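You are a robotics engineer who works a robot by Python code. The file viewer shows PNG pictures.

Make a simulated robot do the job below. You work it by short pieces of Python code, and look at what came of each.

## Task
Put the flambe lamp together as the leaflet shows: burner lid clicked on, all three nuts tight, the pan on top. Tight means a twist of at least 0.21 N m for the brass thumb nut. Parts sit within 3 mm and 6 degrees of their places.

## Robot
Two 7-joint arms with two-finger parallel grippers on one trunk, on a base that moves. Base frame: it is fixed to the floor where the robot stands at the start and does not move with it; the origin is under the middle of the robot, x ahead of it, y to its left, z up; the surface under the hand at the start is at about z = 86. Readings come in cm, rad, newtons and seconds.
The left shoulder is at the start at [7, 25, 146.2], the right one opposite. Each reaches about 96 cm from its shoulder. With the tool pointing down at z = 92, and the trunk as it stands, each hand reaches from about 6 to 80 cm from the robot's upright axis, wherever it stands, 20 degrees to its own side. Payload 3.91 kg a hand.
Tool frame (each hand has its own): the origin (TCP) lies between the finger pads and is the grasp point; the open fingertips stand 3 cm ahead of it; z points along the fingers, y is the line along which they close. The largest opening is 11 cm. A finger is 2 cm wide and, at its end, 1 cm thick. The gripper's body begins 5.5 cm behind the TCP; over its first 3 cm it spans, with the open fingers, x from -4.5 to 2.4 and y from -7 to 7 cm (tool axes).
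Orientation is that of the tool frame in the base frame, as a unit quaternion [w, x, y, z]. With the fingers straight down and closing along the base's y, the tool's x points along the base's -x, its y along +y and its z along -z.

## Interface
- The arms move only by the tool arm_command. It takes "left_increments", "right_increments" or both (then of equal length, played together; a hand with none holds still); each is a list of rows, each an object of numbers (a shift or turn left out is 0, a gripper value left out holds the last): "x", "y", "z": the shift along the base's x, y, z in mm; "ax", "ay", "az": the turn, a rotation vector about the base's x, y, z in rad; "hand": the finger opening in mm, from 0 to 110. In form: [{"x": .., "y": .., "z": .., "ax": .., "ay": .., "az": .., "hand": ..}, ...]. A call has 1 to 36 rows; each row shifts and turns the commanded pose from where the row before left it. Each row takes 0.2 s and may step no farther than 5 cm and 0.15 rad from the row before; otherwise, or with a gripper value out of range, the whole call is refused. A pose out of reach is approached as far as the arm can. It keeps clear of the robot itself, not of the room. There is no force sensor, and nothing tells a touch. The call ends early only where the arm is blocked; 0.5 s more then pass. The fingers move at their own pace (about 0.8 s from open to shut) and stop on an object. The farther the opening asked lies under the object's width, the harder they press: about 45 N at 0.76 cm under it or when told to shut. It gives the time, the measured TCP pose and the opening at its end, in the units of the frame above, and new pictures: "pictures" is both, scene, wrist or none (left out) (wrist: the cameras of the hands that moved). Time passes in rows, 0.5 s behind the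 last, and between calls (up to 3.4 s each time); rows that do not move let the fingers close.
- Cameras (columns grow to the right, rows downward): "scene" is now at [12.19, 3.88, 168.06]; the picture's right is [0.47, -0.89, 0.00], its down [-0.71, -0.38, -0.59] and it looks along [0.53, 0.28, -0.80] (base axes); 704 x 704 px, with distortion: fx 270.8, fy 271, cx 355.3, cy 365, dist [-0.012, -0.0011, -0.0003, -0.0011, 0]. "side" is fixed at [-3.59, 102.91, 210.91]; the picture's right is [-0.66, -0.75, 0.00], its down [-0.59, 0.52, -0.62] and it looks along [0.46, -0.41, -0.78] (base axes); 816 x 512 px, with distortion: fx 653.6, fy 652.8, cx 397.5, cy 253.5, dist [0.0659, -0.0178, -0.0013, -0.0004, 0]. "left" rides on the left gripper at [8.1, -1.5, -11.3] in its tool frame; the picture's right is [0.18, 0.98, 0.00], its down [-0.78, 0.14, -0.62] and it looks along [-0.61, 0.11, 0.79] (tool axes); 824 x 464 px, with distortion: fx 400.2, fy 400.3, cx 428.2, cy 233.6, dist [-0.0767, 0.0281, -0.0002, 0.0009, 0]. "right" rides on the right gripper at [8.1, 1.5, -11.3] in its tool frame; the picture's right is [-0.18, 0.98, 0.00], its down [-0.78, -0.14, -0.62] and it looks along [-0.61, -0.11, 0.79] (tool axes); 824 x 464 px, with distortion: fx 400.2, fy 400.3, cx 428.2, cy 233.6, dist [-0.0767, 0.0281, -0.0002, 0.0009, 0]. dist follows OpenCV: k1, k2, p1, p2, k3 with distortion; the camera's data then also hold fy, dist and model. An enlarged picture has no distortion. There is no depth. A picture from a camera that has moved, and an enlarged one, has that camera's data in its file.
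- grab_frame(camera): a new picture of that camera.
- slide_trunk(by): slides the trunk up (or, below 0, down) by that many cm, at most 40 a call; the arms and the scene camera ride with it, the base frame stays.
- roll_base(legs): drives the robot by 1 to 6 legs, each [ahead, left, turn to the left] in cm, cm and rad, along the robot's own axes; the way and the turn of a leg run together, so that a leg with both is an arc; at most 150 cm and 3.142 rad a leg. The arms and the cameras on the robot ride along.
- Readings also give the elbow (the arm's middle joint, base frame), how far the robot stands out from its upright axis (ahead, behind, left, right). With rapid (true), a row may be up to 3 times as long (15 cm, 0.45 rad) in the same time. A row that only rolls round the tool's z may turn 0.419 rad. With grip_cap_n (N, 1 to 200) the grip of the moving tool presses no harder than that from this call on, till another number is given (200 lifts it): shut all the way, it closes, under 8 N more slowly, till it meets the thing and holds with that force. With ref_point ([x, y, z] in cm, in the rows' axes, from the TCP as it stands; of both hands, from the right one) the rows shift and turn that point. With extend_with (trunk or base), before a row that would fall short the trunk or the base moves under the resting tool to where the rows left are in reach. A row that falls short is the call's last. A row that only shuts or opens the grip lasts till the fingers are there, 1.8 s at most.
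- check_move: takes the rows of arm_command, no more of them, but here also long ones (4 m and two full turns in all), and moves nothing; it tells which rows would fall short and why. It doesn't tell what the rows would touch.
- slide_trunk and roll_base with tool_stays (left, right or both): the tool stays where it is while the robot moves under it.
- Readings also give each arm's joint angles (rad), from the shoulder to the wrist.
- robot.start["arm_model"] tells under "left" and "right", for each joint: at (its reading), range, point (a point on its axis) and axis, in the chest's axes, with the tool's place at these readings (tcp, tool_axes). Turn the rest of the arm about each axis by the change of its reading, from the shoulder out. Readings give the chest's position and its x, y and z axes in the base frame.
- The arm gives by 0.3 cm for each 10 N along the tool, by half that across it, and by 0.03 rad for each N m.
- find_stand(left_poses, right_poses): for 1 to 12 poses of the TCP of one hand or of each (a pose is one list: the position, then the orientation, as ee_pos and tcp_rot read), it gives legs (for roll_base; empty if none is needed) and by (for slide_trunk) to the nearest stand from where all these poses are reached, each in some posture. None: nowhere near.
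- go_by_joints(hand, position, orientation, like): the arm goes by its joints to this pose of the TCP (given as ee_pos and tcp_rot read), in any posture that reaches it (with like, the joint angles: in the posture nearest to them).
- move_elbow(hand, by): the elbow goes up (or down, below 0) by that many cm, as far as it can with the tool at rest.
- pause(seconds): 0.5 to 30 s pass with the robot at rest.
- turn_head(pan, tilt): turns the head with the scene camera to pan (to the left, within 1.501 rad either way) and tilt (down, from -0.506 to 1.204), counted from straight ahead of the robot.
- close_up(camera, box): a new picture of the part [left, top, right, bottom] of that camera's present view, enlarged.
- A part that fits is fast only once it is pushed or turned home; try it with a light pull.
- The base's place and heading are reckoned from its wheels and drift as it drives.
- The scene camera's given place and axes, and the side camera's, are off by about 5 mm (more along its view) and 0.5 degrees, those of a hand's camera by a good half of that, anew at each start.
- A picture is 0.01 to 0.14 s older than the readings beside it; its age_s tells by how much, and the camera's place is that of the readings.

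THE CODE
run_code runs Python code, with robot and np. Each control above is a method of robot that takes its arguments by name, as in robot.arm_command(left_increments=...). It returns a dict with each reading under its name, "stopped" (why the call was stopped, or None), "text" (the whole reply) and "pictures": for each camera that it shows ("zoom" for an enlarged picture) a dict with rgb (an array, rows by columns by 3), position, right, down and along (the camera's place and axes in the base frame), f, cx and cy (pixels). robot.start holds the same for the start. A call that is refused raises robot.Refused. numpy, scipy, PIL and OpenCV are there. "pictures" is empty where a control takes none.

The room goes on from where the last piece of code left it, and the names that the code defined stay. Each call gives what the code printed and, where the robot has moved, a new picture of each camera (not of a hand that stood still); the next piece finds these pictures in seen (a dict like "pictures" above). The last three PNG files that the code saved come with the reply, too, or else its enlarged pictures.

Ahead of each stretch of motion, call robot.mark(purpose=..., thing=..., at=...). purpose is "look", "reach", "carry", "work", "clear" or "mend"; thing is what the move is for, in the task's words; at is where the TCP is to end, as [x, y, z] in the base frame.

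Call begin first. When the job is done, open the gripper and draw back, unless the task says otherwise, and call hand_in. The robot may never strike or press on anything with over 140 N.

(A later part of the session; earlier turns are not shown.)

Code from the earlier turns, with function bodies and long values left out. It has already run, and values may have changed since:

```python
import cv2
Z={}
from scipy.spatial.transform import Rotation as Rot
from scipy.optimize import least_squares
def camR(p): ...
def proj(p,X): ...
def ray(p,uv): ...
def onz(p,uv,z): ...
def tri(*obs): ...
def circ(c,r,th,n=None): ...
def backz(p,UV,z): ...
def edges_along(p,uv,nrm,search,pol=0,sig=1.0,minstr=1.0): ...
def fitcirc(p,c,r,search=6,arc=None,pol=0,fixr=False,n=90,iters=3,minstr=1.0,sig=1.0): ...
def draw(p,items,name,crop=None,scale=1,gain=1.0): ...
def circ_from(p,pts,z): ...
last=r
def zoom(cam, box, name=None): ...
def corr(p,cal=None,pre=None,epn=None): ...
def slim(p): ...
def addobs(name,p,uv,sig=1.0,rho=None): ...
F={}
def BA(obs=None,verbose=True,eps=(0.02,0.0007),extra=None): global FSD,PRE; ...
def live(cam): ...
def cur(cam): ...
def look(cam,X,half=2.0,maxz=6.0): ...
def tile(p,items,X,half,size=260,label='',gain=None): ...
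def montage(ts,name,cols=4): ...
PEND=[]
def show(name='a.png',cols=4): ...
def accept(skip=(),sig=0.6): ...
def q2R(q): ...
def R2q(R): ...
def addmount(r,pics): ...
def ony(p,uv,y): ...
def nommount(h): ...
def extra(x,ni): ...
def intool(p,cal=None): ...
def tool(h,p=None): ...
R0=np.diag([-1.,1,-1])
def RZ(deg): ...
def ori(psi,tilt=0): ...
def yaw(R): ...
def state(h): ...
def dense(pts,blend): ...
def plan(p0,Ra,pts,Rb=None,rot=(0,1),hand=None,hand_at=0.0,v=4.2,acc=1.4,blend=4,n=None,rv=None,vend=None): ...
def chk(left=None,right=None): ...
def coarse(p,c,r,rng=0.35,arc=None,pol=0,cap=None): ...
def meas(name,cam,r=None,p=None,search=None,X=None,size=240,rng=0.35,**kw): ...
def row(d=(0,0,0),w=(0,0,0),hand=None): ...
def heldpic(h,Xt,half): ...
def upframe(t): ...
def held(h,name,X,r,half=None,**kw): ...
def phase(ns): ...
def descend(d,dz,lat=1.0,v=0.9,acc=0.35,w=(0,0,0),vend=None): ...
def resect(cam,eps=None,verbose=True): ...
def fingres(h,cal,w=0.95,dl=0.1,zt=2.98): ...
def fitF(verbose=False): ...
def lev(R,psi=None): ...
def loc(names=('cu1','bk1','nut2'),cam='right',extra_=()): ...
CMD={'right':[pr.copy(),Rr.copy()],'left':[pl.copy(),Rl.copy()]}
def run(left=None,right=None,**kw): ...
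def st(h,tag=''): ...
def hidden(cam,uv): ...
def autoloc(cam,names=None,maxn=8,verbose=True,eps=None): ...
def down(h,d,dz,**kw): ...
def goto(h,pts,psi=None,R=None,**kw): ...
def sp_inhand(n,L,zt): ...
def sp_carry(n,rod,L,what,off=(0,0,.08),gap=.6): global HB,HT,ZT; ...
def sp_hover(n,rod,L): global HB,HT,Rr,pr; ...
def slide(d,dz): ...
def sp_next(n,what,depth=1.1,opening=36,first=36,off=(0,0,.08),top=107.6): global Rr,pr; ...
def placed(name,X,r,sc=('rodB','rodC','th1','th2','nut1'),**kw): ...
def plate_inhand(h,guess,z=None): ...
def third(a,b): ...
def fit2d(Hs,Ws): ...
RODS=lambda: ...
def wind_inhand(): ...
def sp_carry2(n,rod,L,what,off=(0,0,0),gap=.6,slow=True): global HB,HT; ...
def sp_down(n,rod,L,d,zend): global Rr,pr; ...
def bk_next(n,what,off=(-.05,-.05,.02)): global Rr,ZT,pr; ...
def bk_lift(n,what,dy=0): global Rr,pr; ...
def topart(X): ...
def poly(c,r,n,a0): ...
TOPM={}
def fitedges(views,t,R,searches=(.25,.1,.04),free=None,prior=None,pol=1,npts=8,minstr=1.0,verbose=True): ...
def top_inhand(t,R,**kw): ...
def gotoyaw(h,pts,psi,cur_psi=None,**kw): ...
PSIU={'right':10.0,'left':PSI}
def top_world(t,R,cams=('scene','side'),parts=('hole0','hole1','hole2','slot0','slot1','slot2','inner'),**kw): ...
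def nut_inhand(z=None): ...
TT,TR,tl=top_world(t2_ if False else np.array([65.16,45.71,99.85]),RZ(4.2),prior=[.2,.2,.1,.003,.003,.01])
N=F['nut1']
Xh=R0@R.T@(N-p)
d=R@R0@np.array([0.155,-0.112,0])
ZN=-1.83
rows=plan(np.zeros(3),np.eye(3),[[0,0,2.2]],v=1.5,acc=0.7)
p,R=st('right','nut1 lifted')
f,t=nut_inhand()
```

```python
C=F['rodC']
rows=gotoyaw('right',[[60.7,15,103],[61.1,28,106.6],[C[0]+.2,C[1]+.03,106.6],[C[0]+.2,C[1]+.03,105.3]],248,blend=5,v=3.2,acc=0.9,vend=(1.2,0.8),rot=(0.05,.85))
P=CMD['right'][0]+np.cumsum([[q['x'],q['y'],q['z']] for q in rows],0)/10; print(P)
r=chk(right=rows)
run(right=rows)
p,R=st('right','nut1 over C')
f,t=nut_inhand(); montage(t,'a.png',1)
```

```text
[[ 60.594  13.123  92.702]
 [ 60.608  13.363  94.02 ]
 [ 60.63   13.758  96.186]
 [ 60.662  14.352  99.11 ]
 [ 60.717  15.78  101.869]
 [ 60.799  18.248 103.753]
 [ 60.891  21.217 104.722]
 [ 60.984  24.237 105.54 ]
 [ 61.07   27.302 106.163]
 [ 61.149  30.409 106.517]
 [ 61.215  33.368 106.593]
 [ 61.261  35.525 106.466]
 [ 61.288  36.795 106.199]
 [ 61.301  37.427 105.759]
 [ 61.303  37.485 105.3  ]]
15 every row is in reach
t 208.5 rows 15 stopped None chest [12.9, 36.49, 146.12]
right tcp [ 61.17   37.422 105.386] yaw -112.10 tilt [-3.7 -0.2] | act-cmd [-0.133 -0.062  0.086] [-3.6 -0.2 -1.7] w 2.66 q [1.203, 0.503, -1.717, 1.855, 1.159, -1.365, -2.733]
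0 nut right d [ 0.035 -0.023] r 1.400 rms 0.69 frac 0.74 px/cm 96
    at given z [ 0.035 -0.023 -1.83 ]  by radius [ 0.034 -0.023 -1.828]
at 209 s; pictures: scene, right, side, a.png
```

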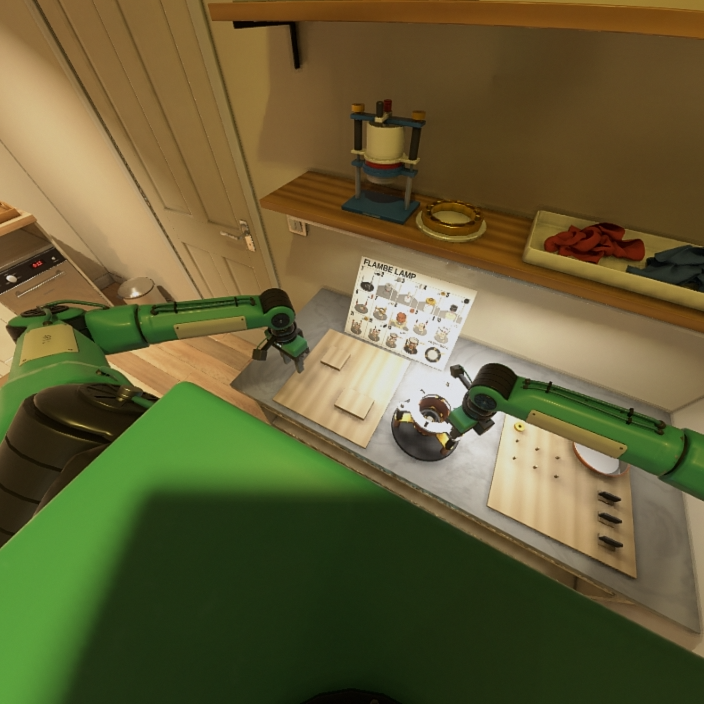

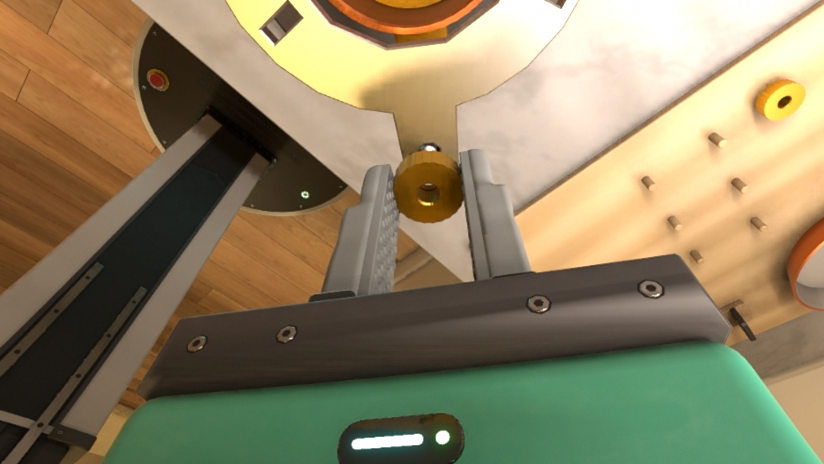

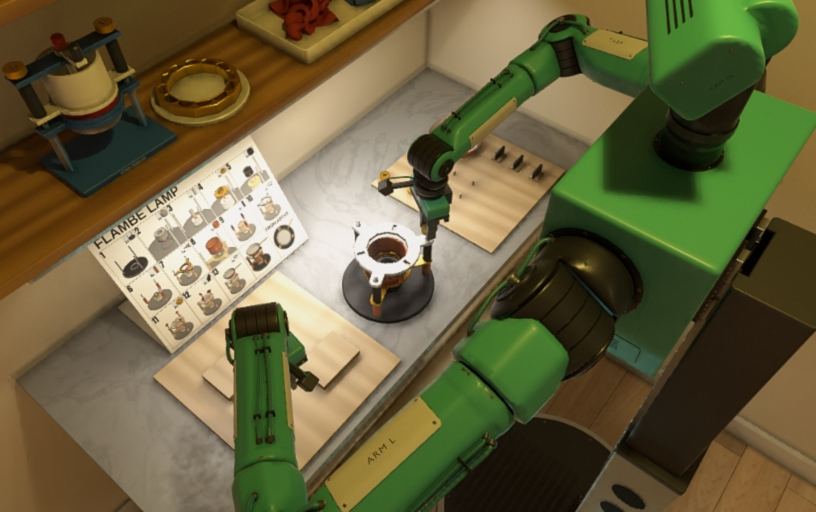

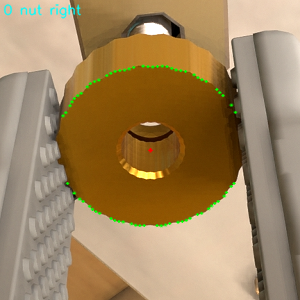

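```python
print({k:(len(v),np.round(np.mean([a for a,b in v],0),2)) for k,v in TOPM.items()})
def ring_in_hand(h='right',parts=None,box=None,verbose=True):
    p,R=tool(h)
    pic=corr(zoom(h,box or [190,0,640,253]))
    W,H=pic['rgb'].shape[1],pic['rgb'].shape[0]
    segs=[]
    for nm in (parts or ('slot0','slot1','slot2','inner')):
        for a,b in TOPM[nm]:
            uv=proj(pic,np.array([a+(b-a)*.15,a+(b-a)*.85])@TR.T+TT)
            if (uv>6).all() and (uv[:,0]<W-6).all() and (uv[:,1]<H-6).all(): segs.append((a,b))
    t,Rr,tl=fitedges([(pic,segs)],TT,TR,prior=[.15,.15,.1,.003,.003,.004],verbose=verbose)
    return t,Rr,pic,segs,tl
t,Rr,pic,segs,tl=ring_in_hand()
p,R=tool('right')
rodloc=TR.T@(F['rodC']-TT); rodw=t+Rr@rodloc
print('rod apparent',rodw,'in hand',R0@R.T@(rodw-p))
pts=np.array([a+(b-a)*u for k in TOPM for a,b in TOPM[k] for u in(0,.33,.66)])@Rr.T+t
draw(pic,[pts,(rodw-[0,0,1.57],0.4)],'a.png',scale=1.5,gain=1.1)
ps=look('side',F['rodC']+[0,0,1],3.5); pc=look('scene',F['rodC']+[0,0,1],3.5)
nt=p+R@R0@np.array([.035,-.023,-1.83])
montage([tile(q,[(nt,1.4),(F['rodC'],.3)],F['rodC']+[0,0,1],3,500) for q in(ps,pc)],'b.png',2)
```

```text
{'hole0': (8, array([9.2, 0. , 0. ])), 'slot0': (4, array([2.95, 5.11, 0.  ])), 'hole1': (8, array([-4.6 ,  7.97,  0.  ])), 'slot1': (4, array([-5.9,  0. ,  0. ])), 'hole2': (8, array([-4.6 , -7.97,  0.  ])), 'slot2': (4, array([ 2.95, -5.11,  0.  ])), 'inner': (12, array([-0.,  0.,  0.]))}
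fit t [65.263 45.572 99.856] rot(deg) [-0.019  0.009  3.991] inliers 32/40 rms 0.32
rod apparent [ 61.139  37.367 101.432] in hand [ 0.05  -0.014 -3.954]
at 209 s; pictures: a.png, b.png
```

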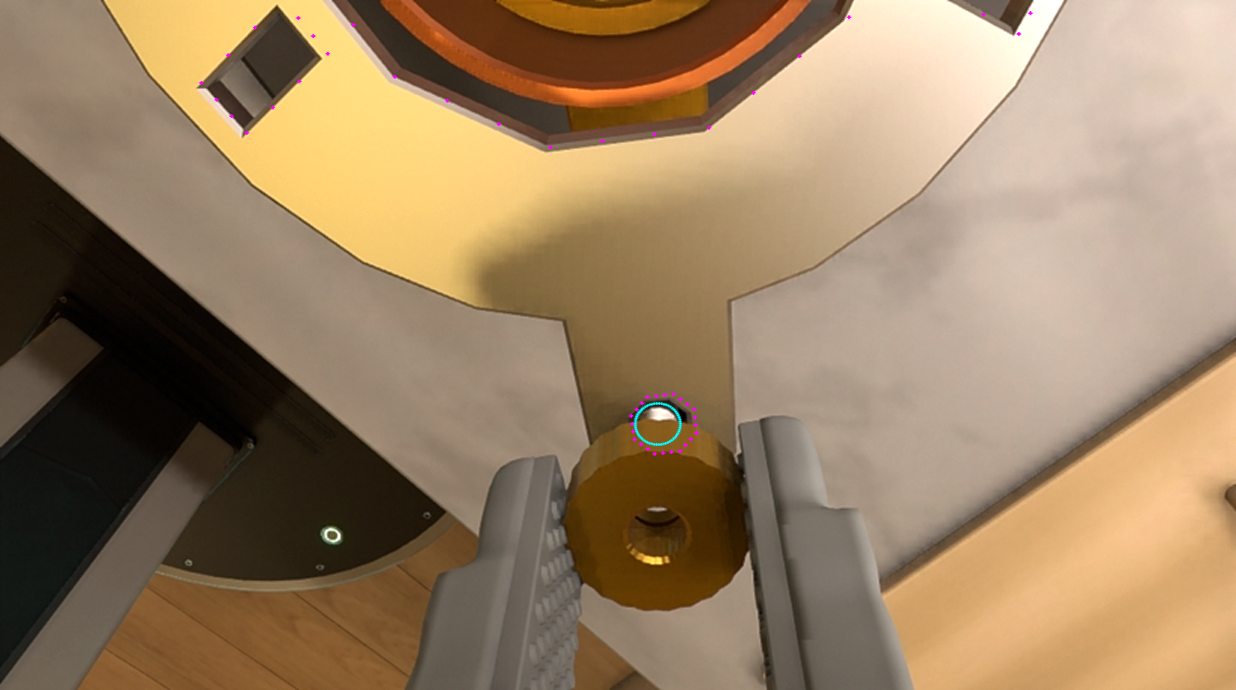

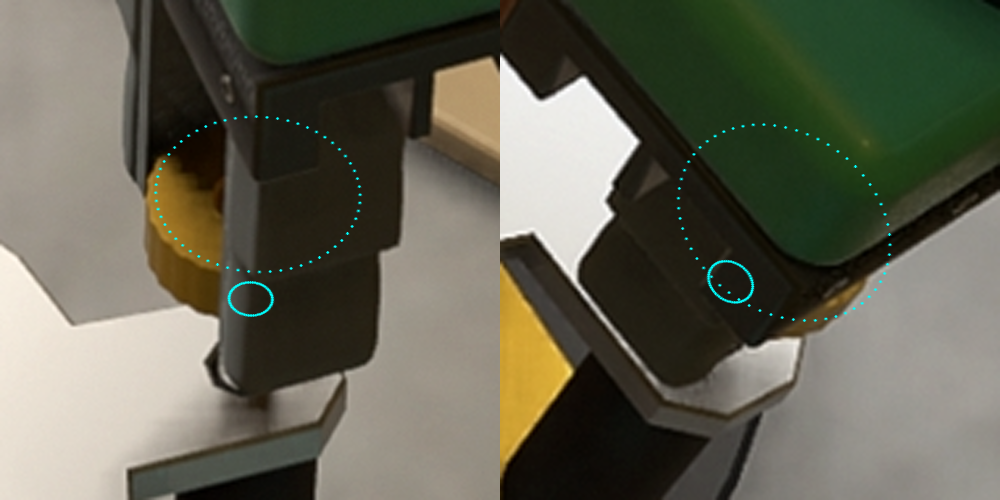

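```python
pic2=corr(zoom('right',[360,115,500,194]))
pts0=np.array([a+(b-a)*u for k in TOPM for a,b in TOPM[k] for u in(0,.33,.66)])@TR.T+TT
draw(pic2,[pts0,(F['rodC']-[0,0,1.57],0.4),(F['rodC'],0.3)],'a.png',scale=1.3,gain=1.2)
draw(pic,[pts0],'b.png',scale=1.5)
PEND.clear()
f=meas('nut','side',r=1.4,X=nt,arc=[(-60,40)],fixr=True,size=500,rng=0.25)
show('c.png',1); PEND.clear()
```

```text
0 nut side d [0.019 0.135] r 1.400 rms 0.27 frac 0.65 px/cm 28
at 209 s; pictures: a.png, b.png, c.png
```

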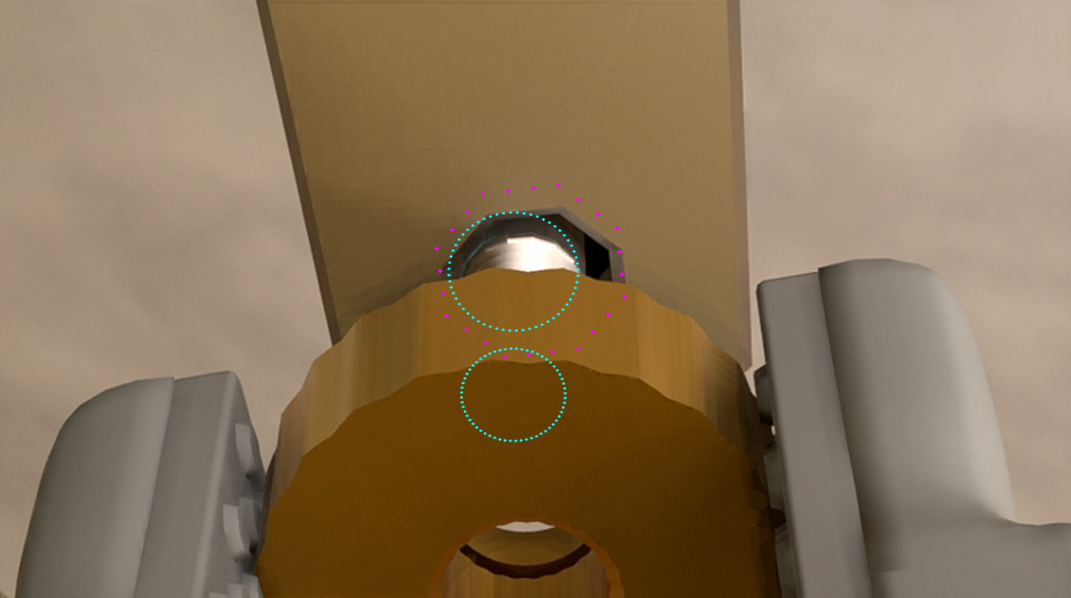

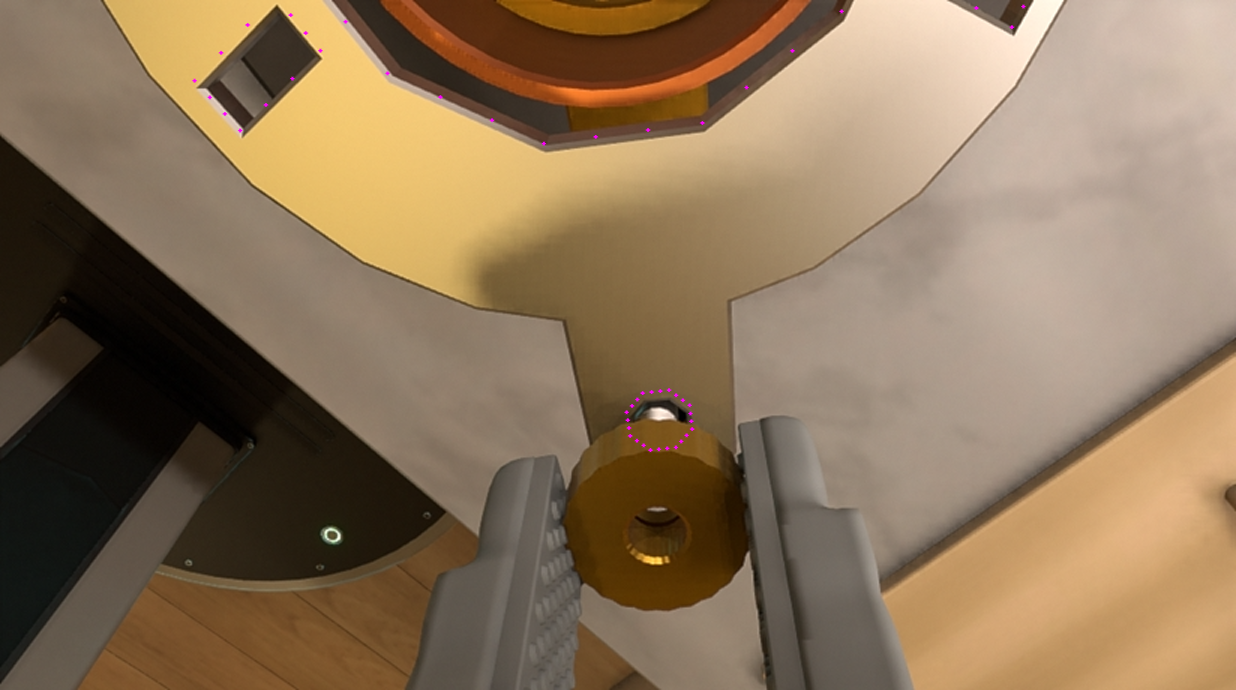

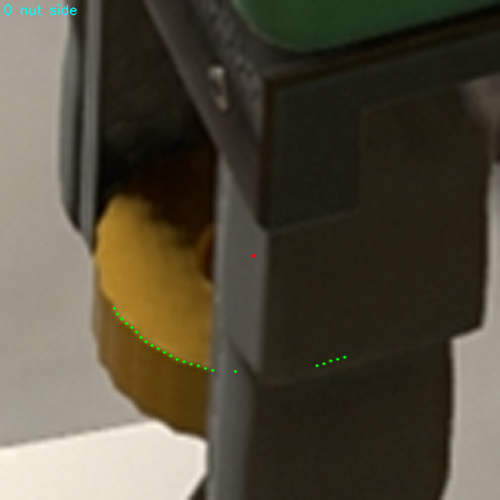

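```python
VERT=np.array([a for k in TOPM for a,b in TOPM[k]])
def pin(obs,verbose=True,prior=(.1,.1,.08,.002,.002,.003)):
    """obs: list of (pic, uv); each is matched to the nearest ring vertex"""
    M=[]
    for pc,uv in obs:
        q=proj(pc,VERT@TR.T+TT); i=np.argmin(np.linalg.norm(q-uv,axis=1)); M.append((pc,VERT[i],np.array(uv,float)))
    def res(x):
        Rx=Rot.from_rotvec(x[3:]).as_matrix()@TR; out=[]
        for pc,v,uv in M:
            W=Rx@v+TT+x[:3]; s=pc['f']/np.linalg.norm(W-pc['position']); out+=list((proj(pc,W)[0]-uv)/s/0.02)
        return np.r_[out,x/np.array(prior)]
    s=least_squares(res,np.zeros(6),loss='soft_l1',x_scale=[.1]*3+[.001]*3)
    if verbose: print('pin',s.x[:3],s.x[3:]*1000,'res(mm)',(res(s.x)[:-6]*.2).round(2))
    return TT+s.x[:3],Rot.from_rotvec(s.x[3:]).as_matrix()@TR
U=lambda u,v,s:((u+.5)/s-.5,(v+.5)/s-.5)
obs=[(pic,U(*q,1.5)) for q in[(277,7),(321,58),(246,136),(198,87),(549,151),(706,130),(1014,34)]]+[(pic2,U(*q,1.3)) for q in[(562,208),(624,251)]]
t,Rr=pin(obs)
rodw=t+Rr@(TR.T@(F['rodC']-TT)); rh=R0@R.T@(rodw-p); print('rod in hand',rh)
print('side-based nut',nt+[.019,.135,0],'rod',F['rodC'])
```

```text
pin [-0.009 -0.104  0.062] [-0.762  0.138 -0.32 ] res(mm) [ 0.19 -0.52  0.41  0.02 -0.52  0.28 -0.09  0.16 -0.41 -0.05 -0.16  0.04  0.11  0.18  0.2  -0.27 -0.   -0.25]
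rod in hand [ 0.08  -0.053 -3.919]
side-based nut [ 61.155  37.527 103.556] rod [ 61.103  37.455 101.398]
at 209 s; pictures: none, as the robot has not moved
```

```python
def vertfit(h='right',box=None,verbose=True):
    pass
rows=descend([-.05,-.05,0],1.25,lat=0.4,v=0.4,acc=0.2)
run(right=rows)
p,R=st('right','nut1 on C')
f,tt=nut_inhand()
pic=corr(zoom('right',[190,0,640,253]))
draw(pic,[pts0],'b.png',scale=1.5)
ps=look('side',F['rodC']+[0,0,1],3.5); pc=look('scene',F['rodC']+[0,0,1],3.5)
nt=p+R@R0@np.array([.035,-.023,-1.83])
montage([tile(q,[(nt,1.4),(F['rodC'],.3)],F['rodC']+[0,0,.5],2.5,450) for q in(ps,pc)]+[cv2.resize(tt[0],(450,450))],'a.png',3)
```

```text
t 209.8 rows 5 stopped None chest [12.9, 36.48, 146.12]
right tcp [ 61.147  37.34  104.138] yaw -111.99 tilt [-2.2  0.3] | act-cmd [-0.105 -0.094  0.088] [-2.2  0.3  0.2] w 2.66 q [1.185, 0.501, -1.728, 1.84, 1.14, -1.347, -2.738]
0 nut right d [ 0.035 -0.023] r 1.401 rms 0.71 frac 0.74 px/cm 96
    at given z [ 0.035 -0.023 -1.83 ]  by radius [ 0.032 -0.022 -1.824]
at 210 s; pictures: scene, right, side, b.png, a.png
```

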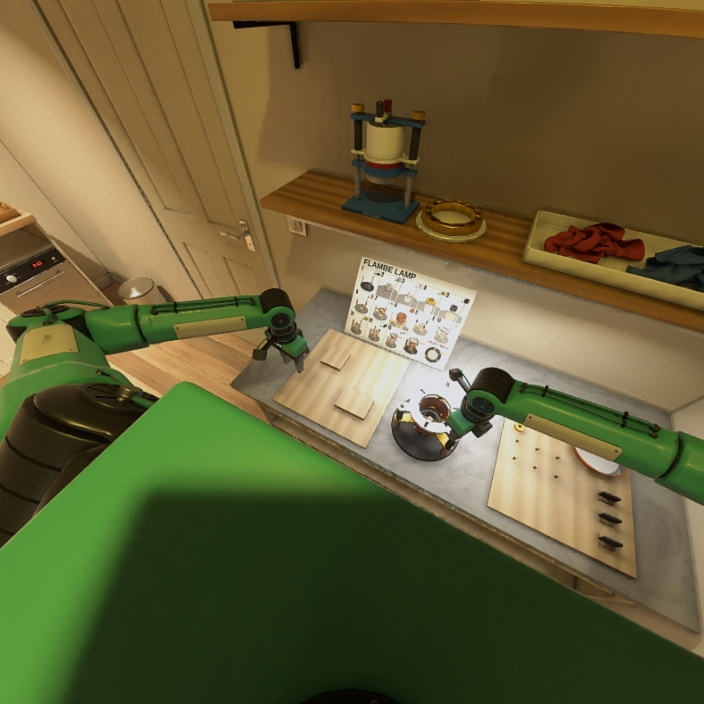

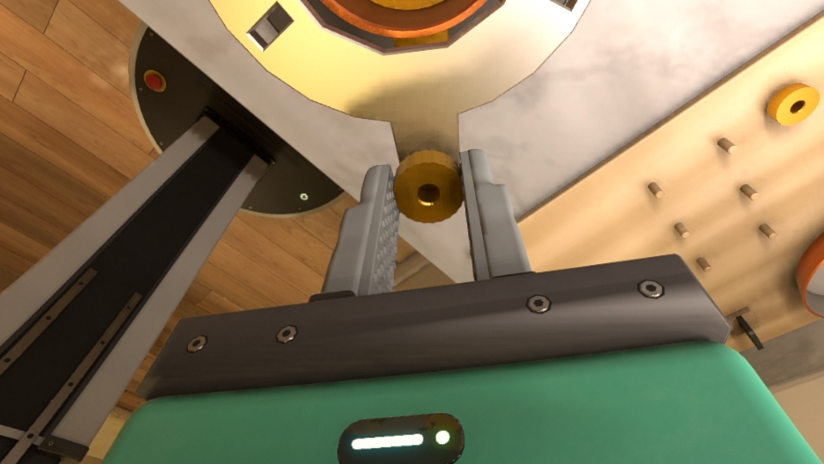

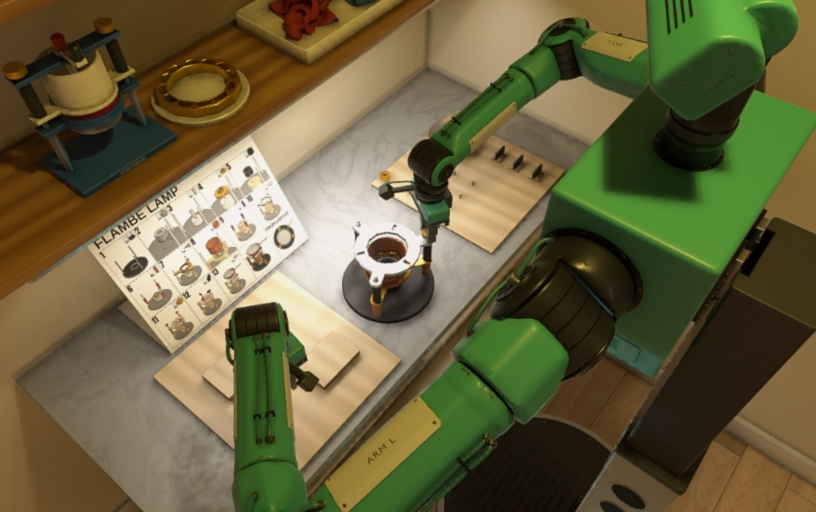

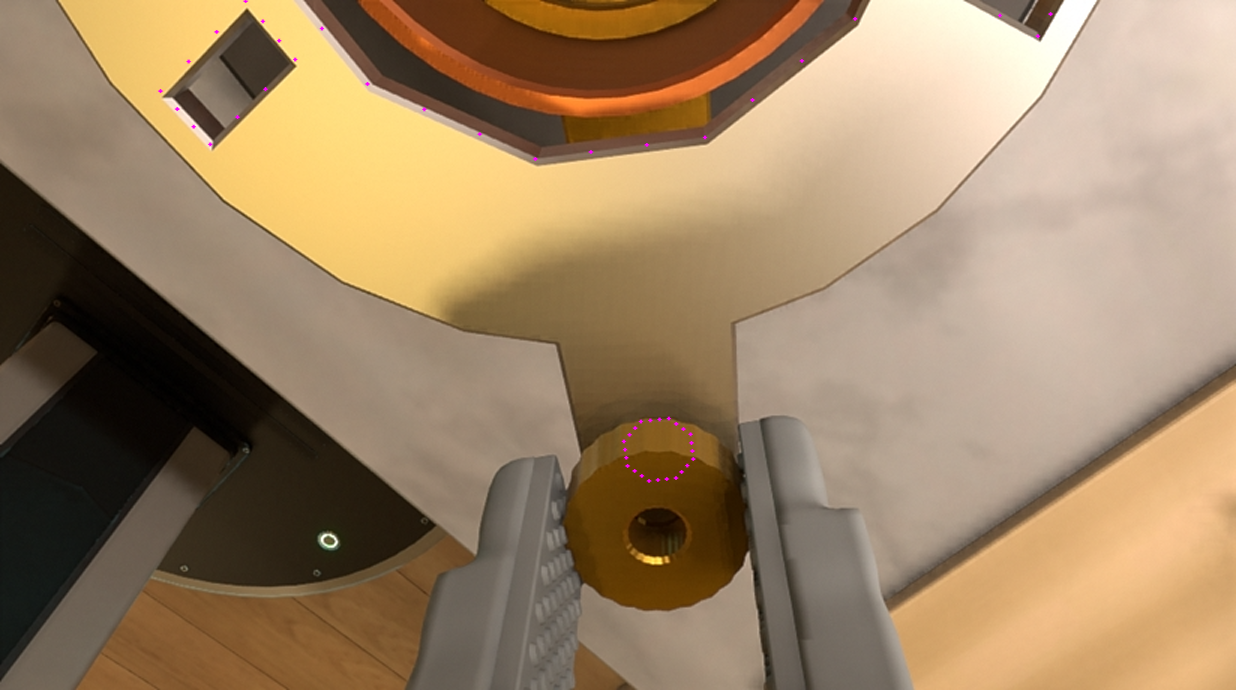

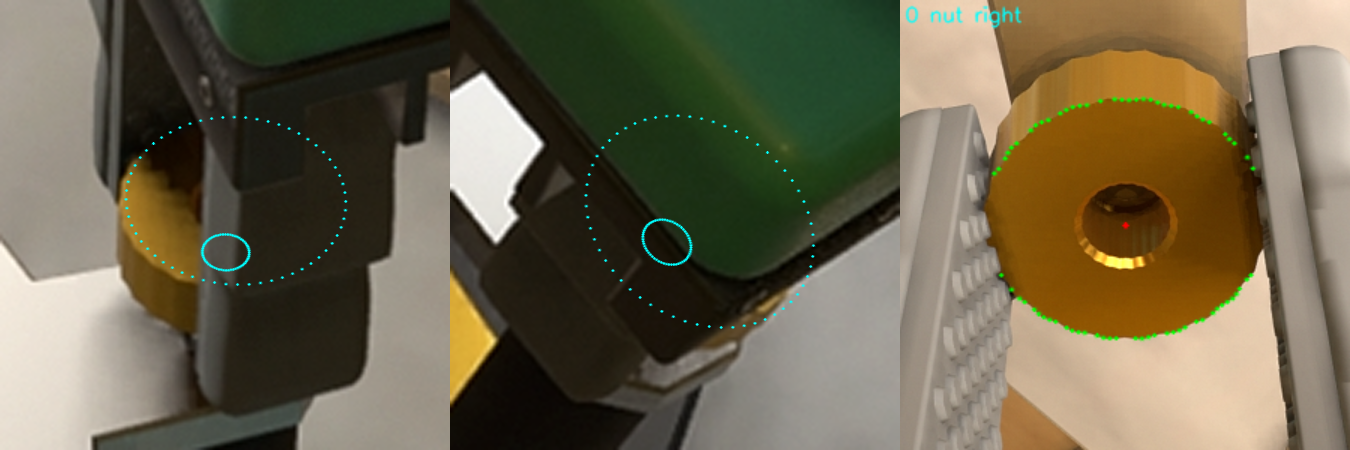

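```python
robot.mark(purpose='work',thing='brass thumb nut',at=[61.1,37.45,103.2])
run(right=[row([0,0,-.15]),row([0,0,-.2]),row([0,0,-.1])])
p,R=st('right','nut1 on C 2')
f,tt=nut_inhand()
pic=corr(zoom('right',[190,0,640,253]))
draw(pic,[pts0],'b.png',scale=1.5)
ps=look('side',F['rodC']+[0,0,1],3.5); pc=look('scene',F['rodC']+[0,0,1],3.5)
nt=p+R@R0@np.array([.035,-.023,-1.83])
montage([tile(q,[(nt,1.4),(F['rodC'],.3)],F['rodC']+[0,0,.5],2.5,450) for q in(ps,pc)]+[cv2.resize(tt[0],(450,450))],'a.png',3)
```

```text
t 210.6 rows 3 stopped None chest [12.86, 36.53, 146.12]
right tcp [ 61.144  37.5   103.566] yaw -111.96 tilt [-2.1  0.1] | act-cmd [-0.109  0.065 -0.034] [-2.1  0.   0.7] w 2.66 q [1.18, 0.499, -1.73, 1.831, 1.136, -1.34, -2.742]
0 nut right d [ 0.035 -0.023] r 1.400 rms 0.69 frac 0.71 px/cm 96
    at given z [ 0.035 -0.023 -1.83 ]  by radius [ 0.032 -0.022 -1.826]
at 211 s; pictures: scene, right, side, b.png, a.png
```

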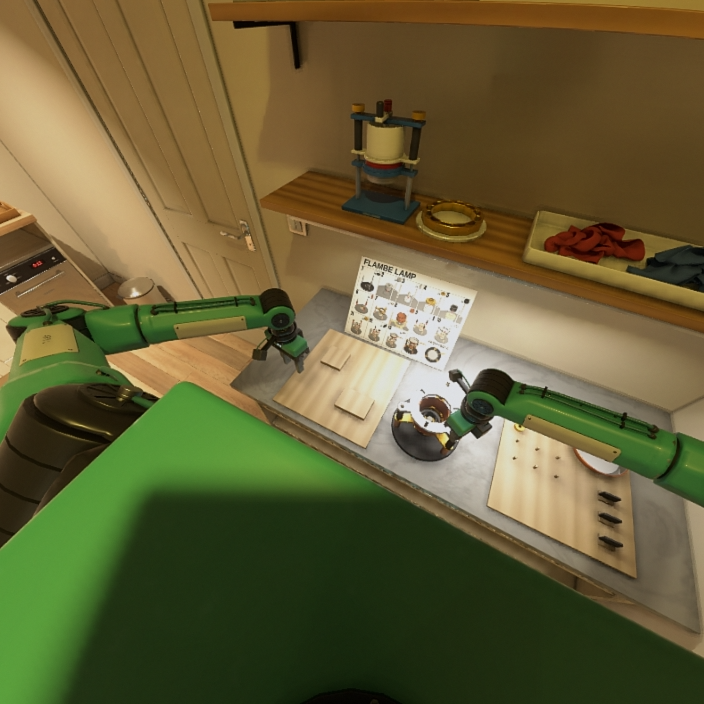

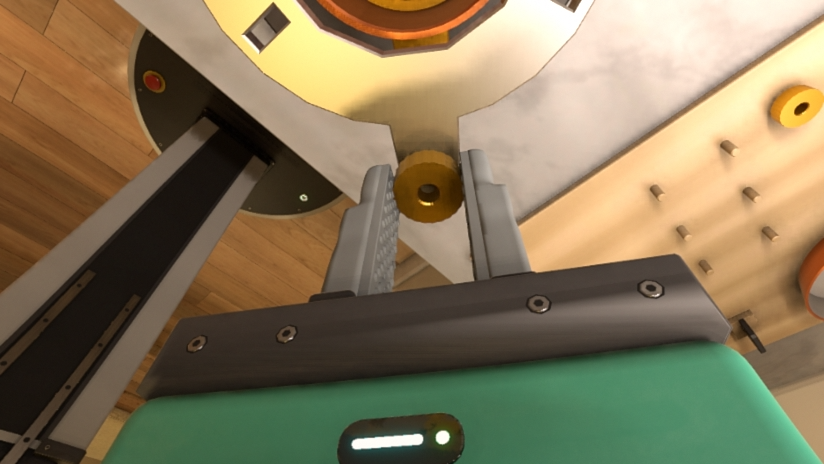

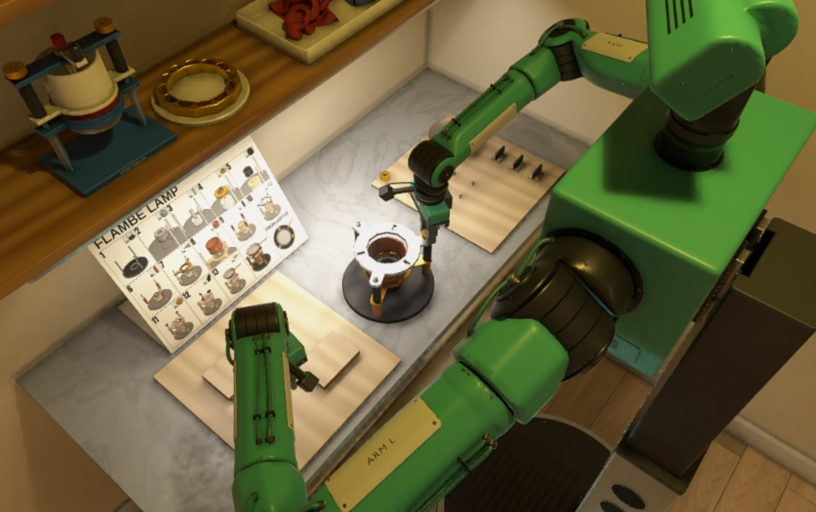

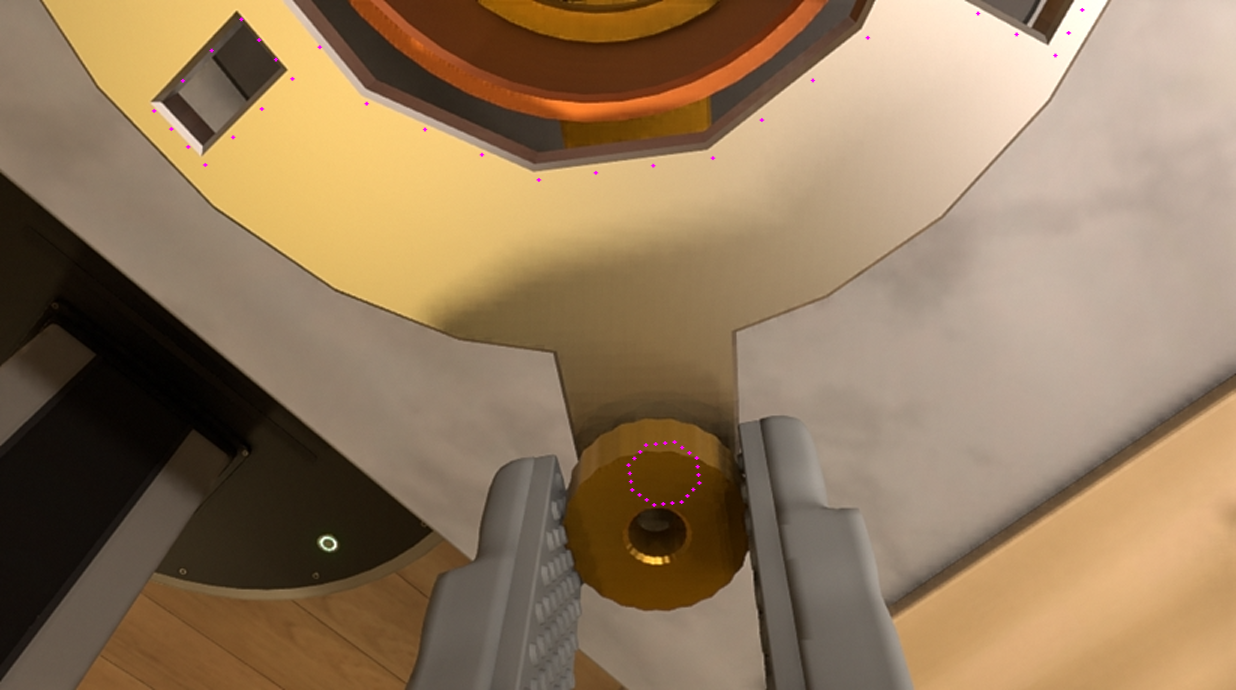

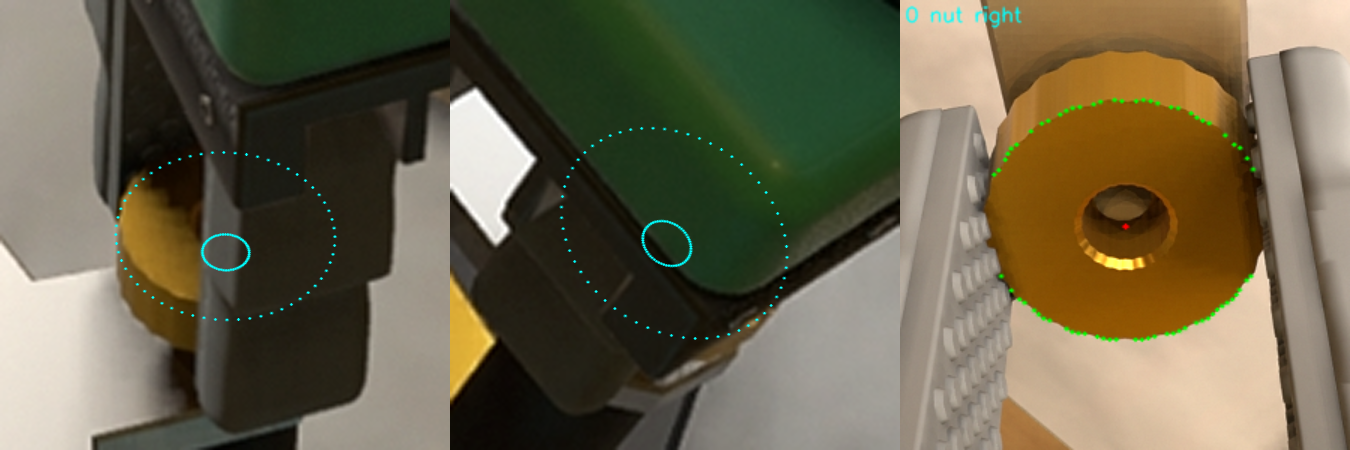

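```python
def pinrel(obs,rod='rodC'):
    t,Rr=pin(obs,verbose=False,prior=(1,1,1,.002,.002,.003))
    p,R=tool('right'); rodw=t+Rr@(TR.T@(F[rod]-TT)); return R0@R.T@(rodw-p)
def pin2(obs,ids,prior=(2,2,2,.002,.002,.003)):
    def res(x):
        Rx=Rot.from_rotvec(x[3:]).as_matrix()@TR; out=[]
        for (pc,uv),i in zip(obs,ids):
            W=Rx@VERT[i]+TT+x[:3]; s=pc['f']/np.linalg.norm(W-pc['position']); out+=list((proj(pc,W)[0]-uv)/s/0.02)
        return np.r_[out,x/np.array(prior)]
    s=least_squares(res,np.zeros(6),loss='soft_l1',x_scale=[.1]*3+[.001]*3)
    t,Rr=TT+s.x[:3],Rot.from_rotvec(s.x[3:]).as_matrix()@TR
    p,R=tool('right'); rodw=t+Rr@(TR.T@(F['rodC']-TT)); return R0@R.T@(rodw-p)
sets=[[(277,7),(321,58),(246,136),(198,87),(549,151),(706,130),(1014,34)],[(247,10),(296,66),(213,149),(163,96),(538,165),(706,143),(1040,40)],[(237,12),(287,70),(202,155),(151,101),(534,171),(706,149),(1048,43)]]
q=proj(pic,VERT@TR.T+TT); ids=[np.argmin(np.linalg.norm(q-U(*u,1.5),axis=1)) for u in sets[2]]
for s_ in sets: print(pin2([(pic,np.array(U(*u,1.5))) for u in s_],ids))
tp=upframe(heldpic('right',R0@np.array([0,0,-2.0]),0.9)); 
draw(tp,[(np.array([.035,-.023,z]),.3) for z in(-2.2,-2.4)],'a.png',scale=1.2,gain=2)
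```

```text
[ 0.078 -0.05  -3.932]
[-0.027 -0.059 -2.692]
[-0.044 -0.069 -2.309]
at 211 s; pictures: a.png
```

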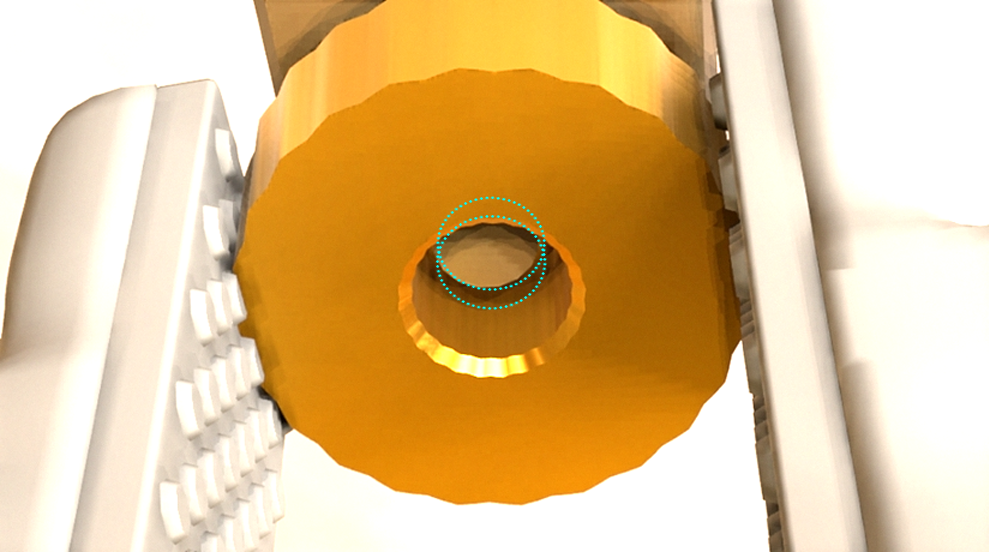

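```python
def roll(deg,vmax=0.38,acc=0.13,end=None):
    """pure roll rows; deg>0 = clockwise from above"""
    A=np.radians(abs(deg)); s=np.linspace(0,A,400); v=np.minimum(vmax,np.minimum(np.sqrt(2*acc*s+1e-4),np.sqrt(2*acc*(A-s)+1e-4)))
    if end: v=np.where(s>A-np.radians(end[0]),np.minimum(v,end[1]),v); 
    for i in range(len(v)-2,-1,-1): v[i]=min(v[i],np.sqrt(v[i+1]**2+2*acc*(s[i+1]-s[i])))
    t=np.r_[0,np.cumsum(2*np.diff(s)/(v[1:]+v[:-1]))]; n=max(1,int(np.ceil(t[-1]))); a=np.diff(np.interp(np.linspace(0,t[-1],n+1),t,s))
    PSIU['right']-=deg
    return [{'az':round(float(-np.sign(deg)*x),5)} for x in a]
def tipz(name='a.png',zs=None,size=1.2):
    f,tt=nut_inhand(); c=f['c'] if f else np.array([0,0,ZN])
    tp=upframe(heldpic('right',R0@np.array([0,0,ZN-.2]),0.9))
    draw(tp,[(np.array([c[0],c[1],z]),.3) for z in(zs or [])],name,scale=size,gain=1.6); return f,tp
Z['base_ref']=[look(c,TT,13) for c in('side','scene')]
rows=[row([0,0,-.1]),row([0,0,-.12])]+roll(180)
print([r.get('az') for r in rows]); r=chk(right=rows)
run(right=rows)
p,R=st('right','nut1 turn 180')
f,tp=tipz(zs=[-2.0,-2.2,-2.4])
```

```text
[0.0, 0.0, -0.06423, -0.17419, -0.28421, -0.34906, -0.34956, -0.34956, -0.34956, -0.34956, -0.34906, -0.28421, -0.17419, -0.06423]
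14 every row is in reach
t 213.8 rows 14 stopped None chest [12.78, 36.5, 146.18]
right tcp [ 61.029  37.459 103.491] yaw 68.06 tilt [3.6 1.2] | act-cmd [-0.224  0.024  0.111] [3.5 1.2 1.2] w 2.66 q [0.784, 0.471, -1.243, 1.829, 0.885, -1.651, 0.195]
0 nut right d [ 0.015 -0.017] r 1.400 rms 0.71 frac 0.75 px/cm 96
    at given z [ 0.015 -0.017 -1.83 ]  by radius [ 0.017 -0.017 -1.833]
at 214 s; pictures: scene, right, side, a.png
```

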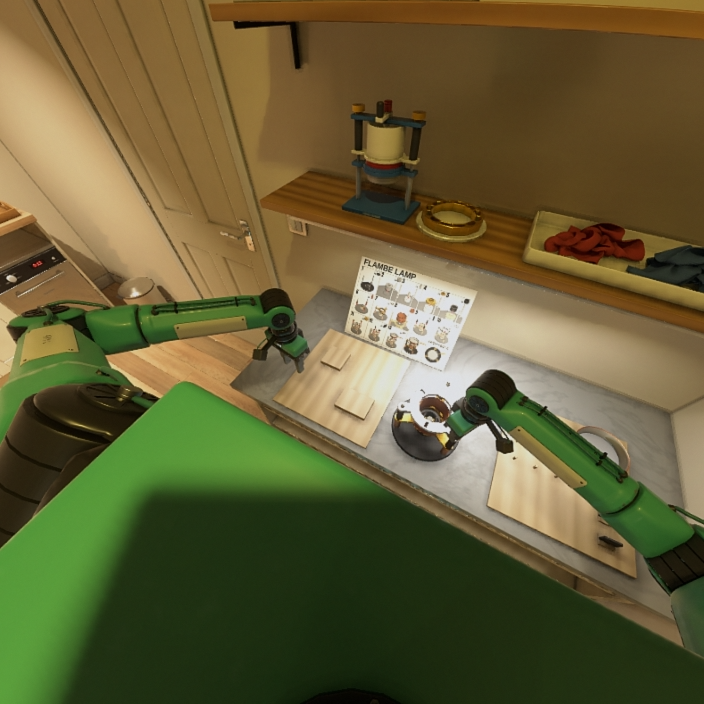

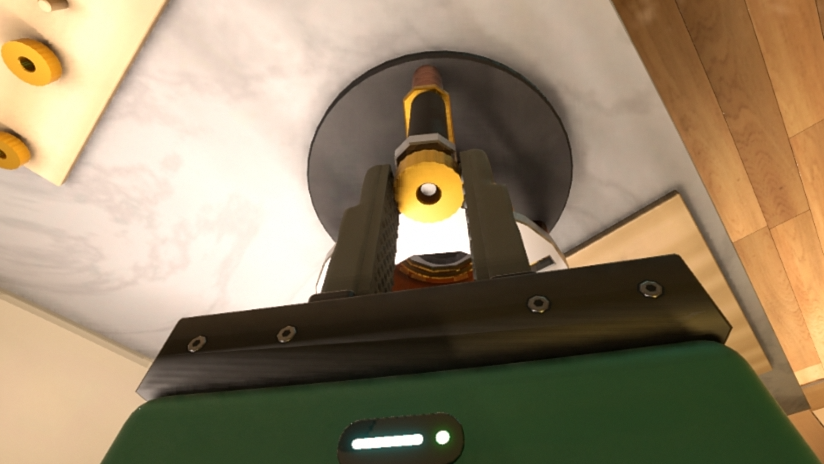

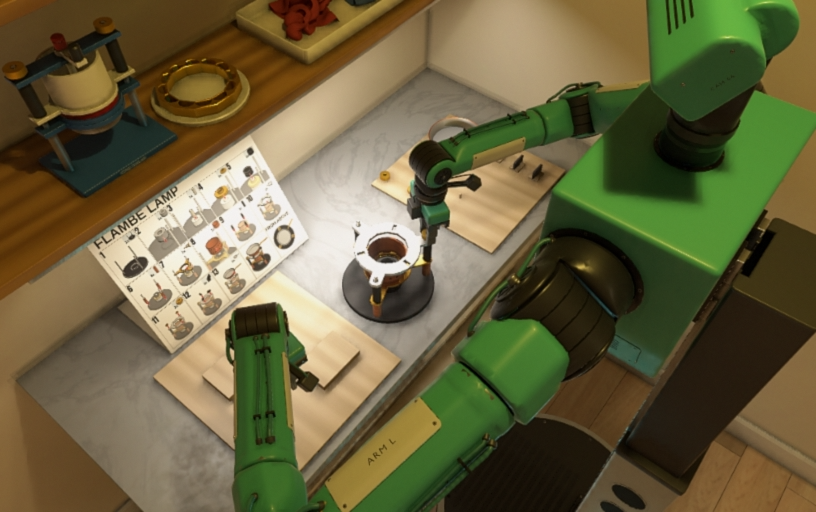

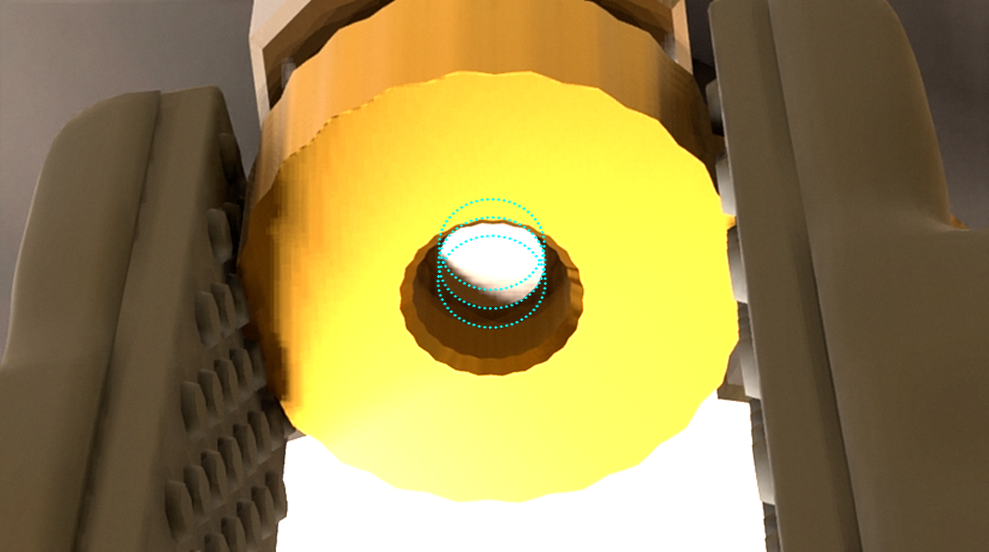

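```python
run(right=[row([0,0,-.13]),row([0,0,-.12])])
p,R=st('right','nut1 press')
f,tp=tipz(zs=[-2.0,-2.2])
```

```text
t 214.2 rows 2 stopped None chest [12.68, 36.55, 146.24]
right tcp [ 61.031  37.453 103.498] yaw 68.03 tilt [3.3 1.3] | act-cmd [-0.222  0.019  0.368] [3.2 1.3 0.7] w 2.66 q [0.784, 0.469, -1.243, 1.826, 0.885, -1.651, 0.194]
0 nut right d [ 0.015 -0.018] r 1.401 rms 0.69 frac 0.76 px/cm 96
    at given z [ 0.015 -0.018 -1.83 ]  by radius [ 0.012 -0.018 -1.825]
at 214 s; pictures: scene, side, a.png
```

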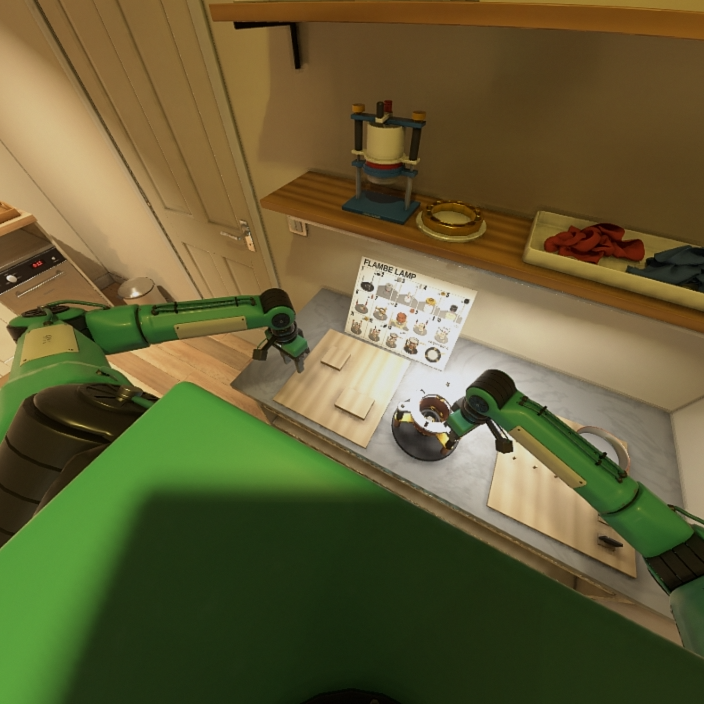

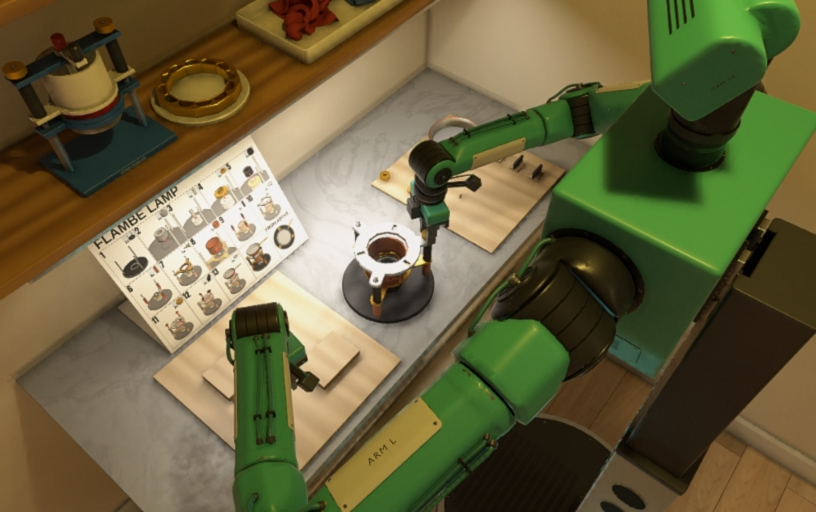

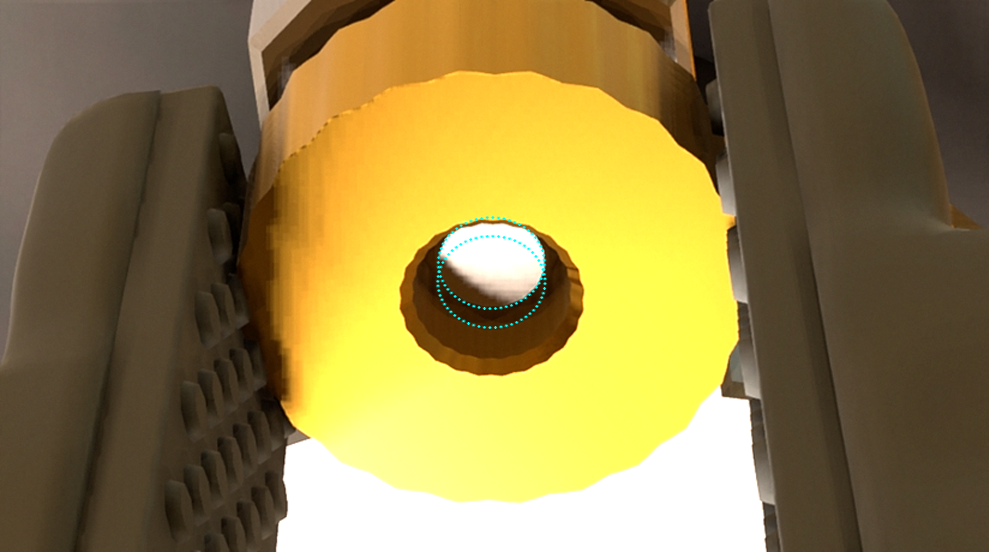

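```python
print(last['text'].split('\n')[11:14])
rows=roll(160)
r=chk(right=rows)
run(right=rows)
p,R=st('right','nut1 turn 340')
print([l for l in last['text'].split('\n') if 'allow' in l])
f,tp=tipz(zs=[-2.0,-2.2])
```

```text
["right joints allow a turn about the tool's z of: [3.316, -3.491]", 'trunk travel left (down, up): [-89.6, 4.4]', 'robot x, y, heading: [12.64, 36.35, 0.175]']
11 every row is in reach
t 216.8 rows 11 stopped None chest [12.72, 36.5, 146.0]
right tcp [ 61.143  37.433 103.488] yaw -91.85 tilt [-3.5 -0.8] | act-cmd [-0.11  -0.002  0.358] [-3.5 -0.8  2.6] w 2.66 q [0.346, 0.159, -0.649, 1.824, 0.36, -1.99, 2.52]
["right joints allow a turn about the tool's z of: [0.524, -6.283]"]
0 nut right d [ 0.016 -0.019] r 1.398 rms 0.75 frac 0.79 px/cm 96
    at given z [ 0.016 -0.019 -1.83 ]  by radius [ 0.026 -0.021 -1.847]
at 217 s; pictures: scene, right, side, a.png
```

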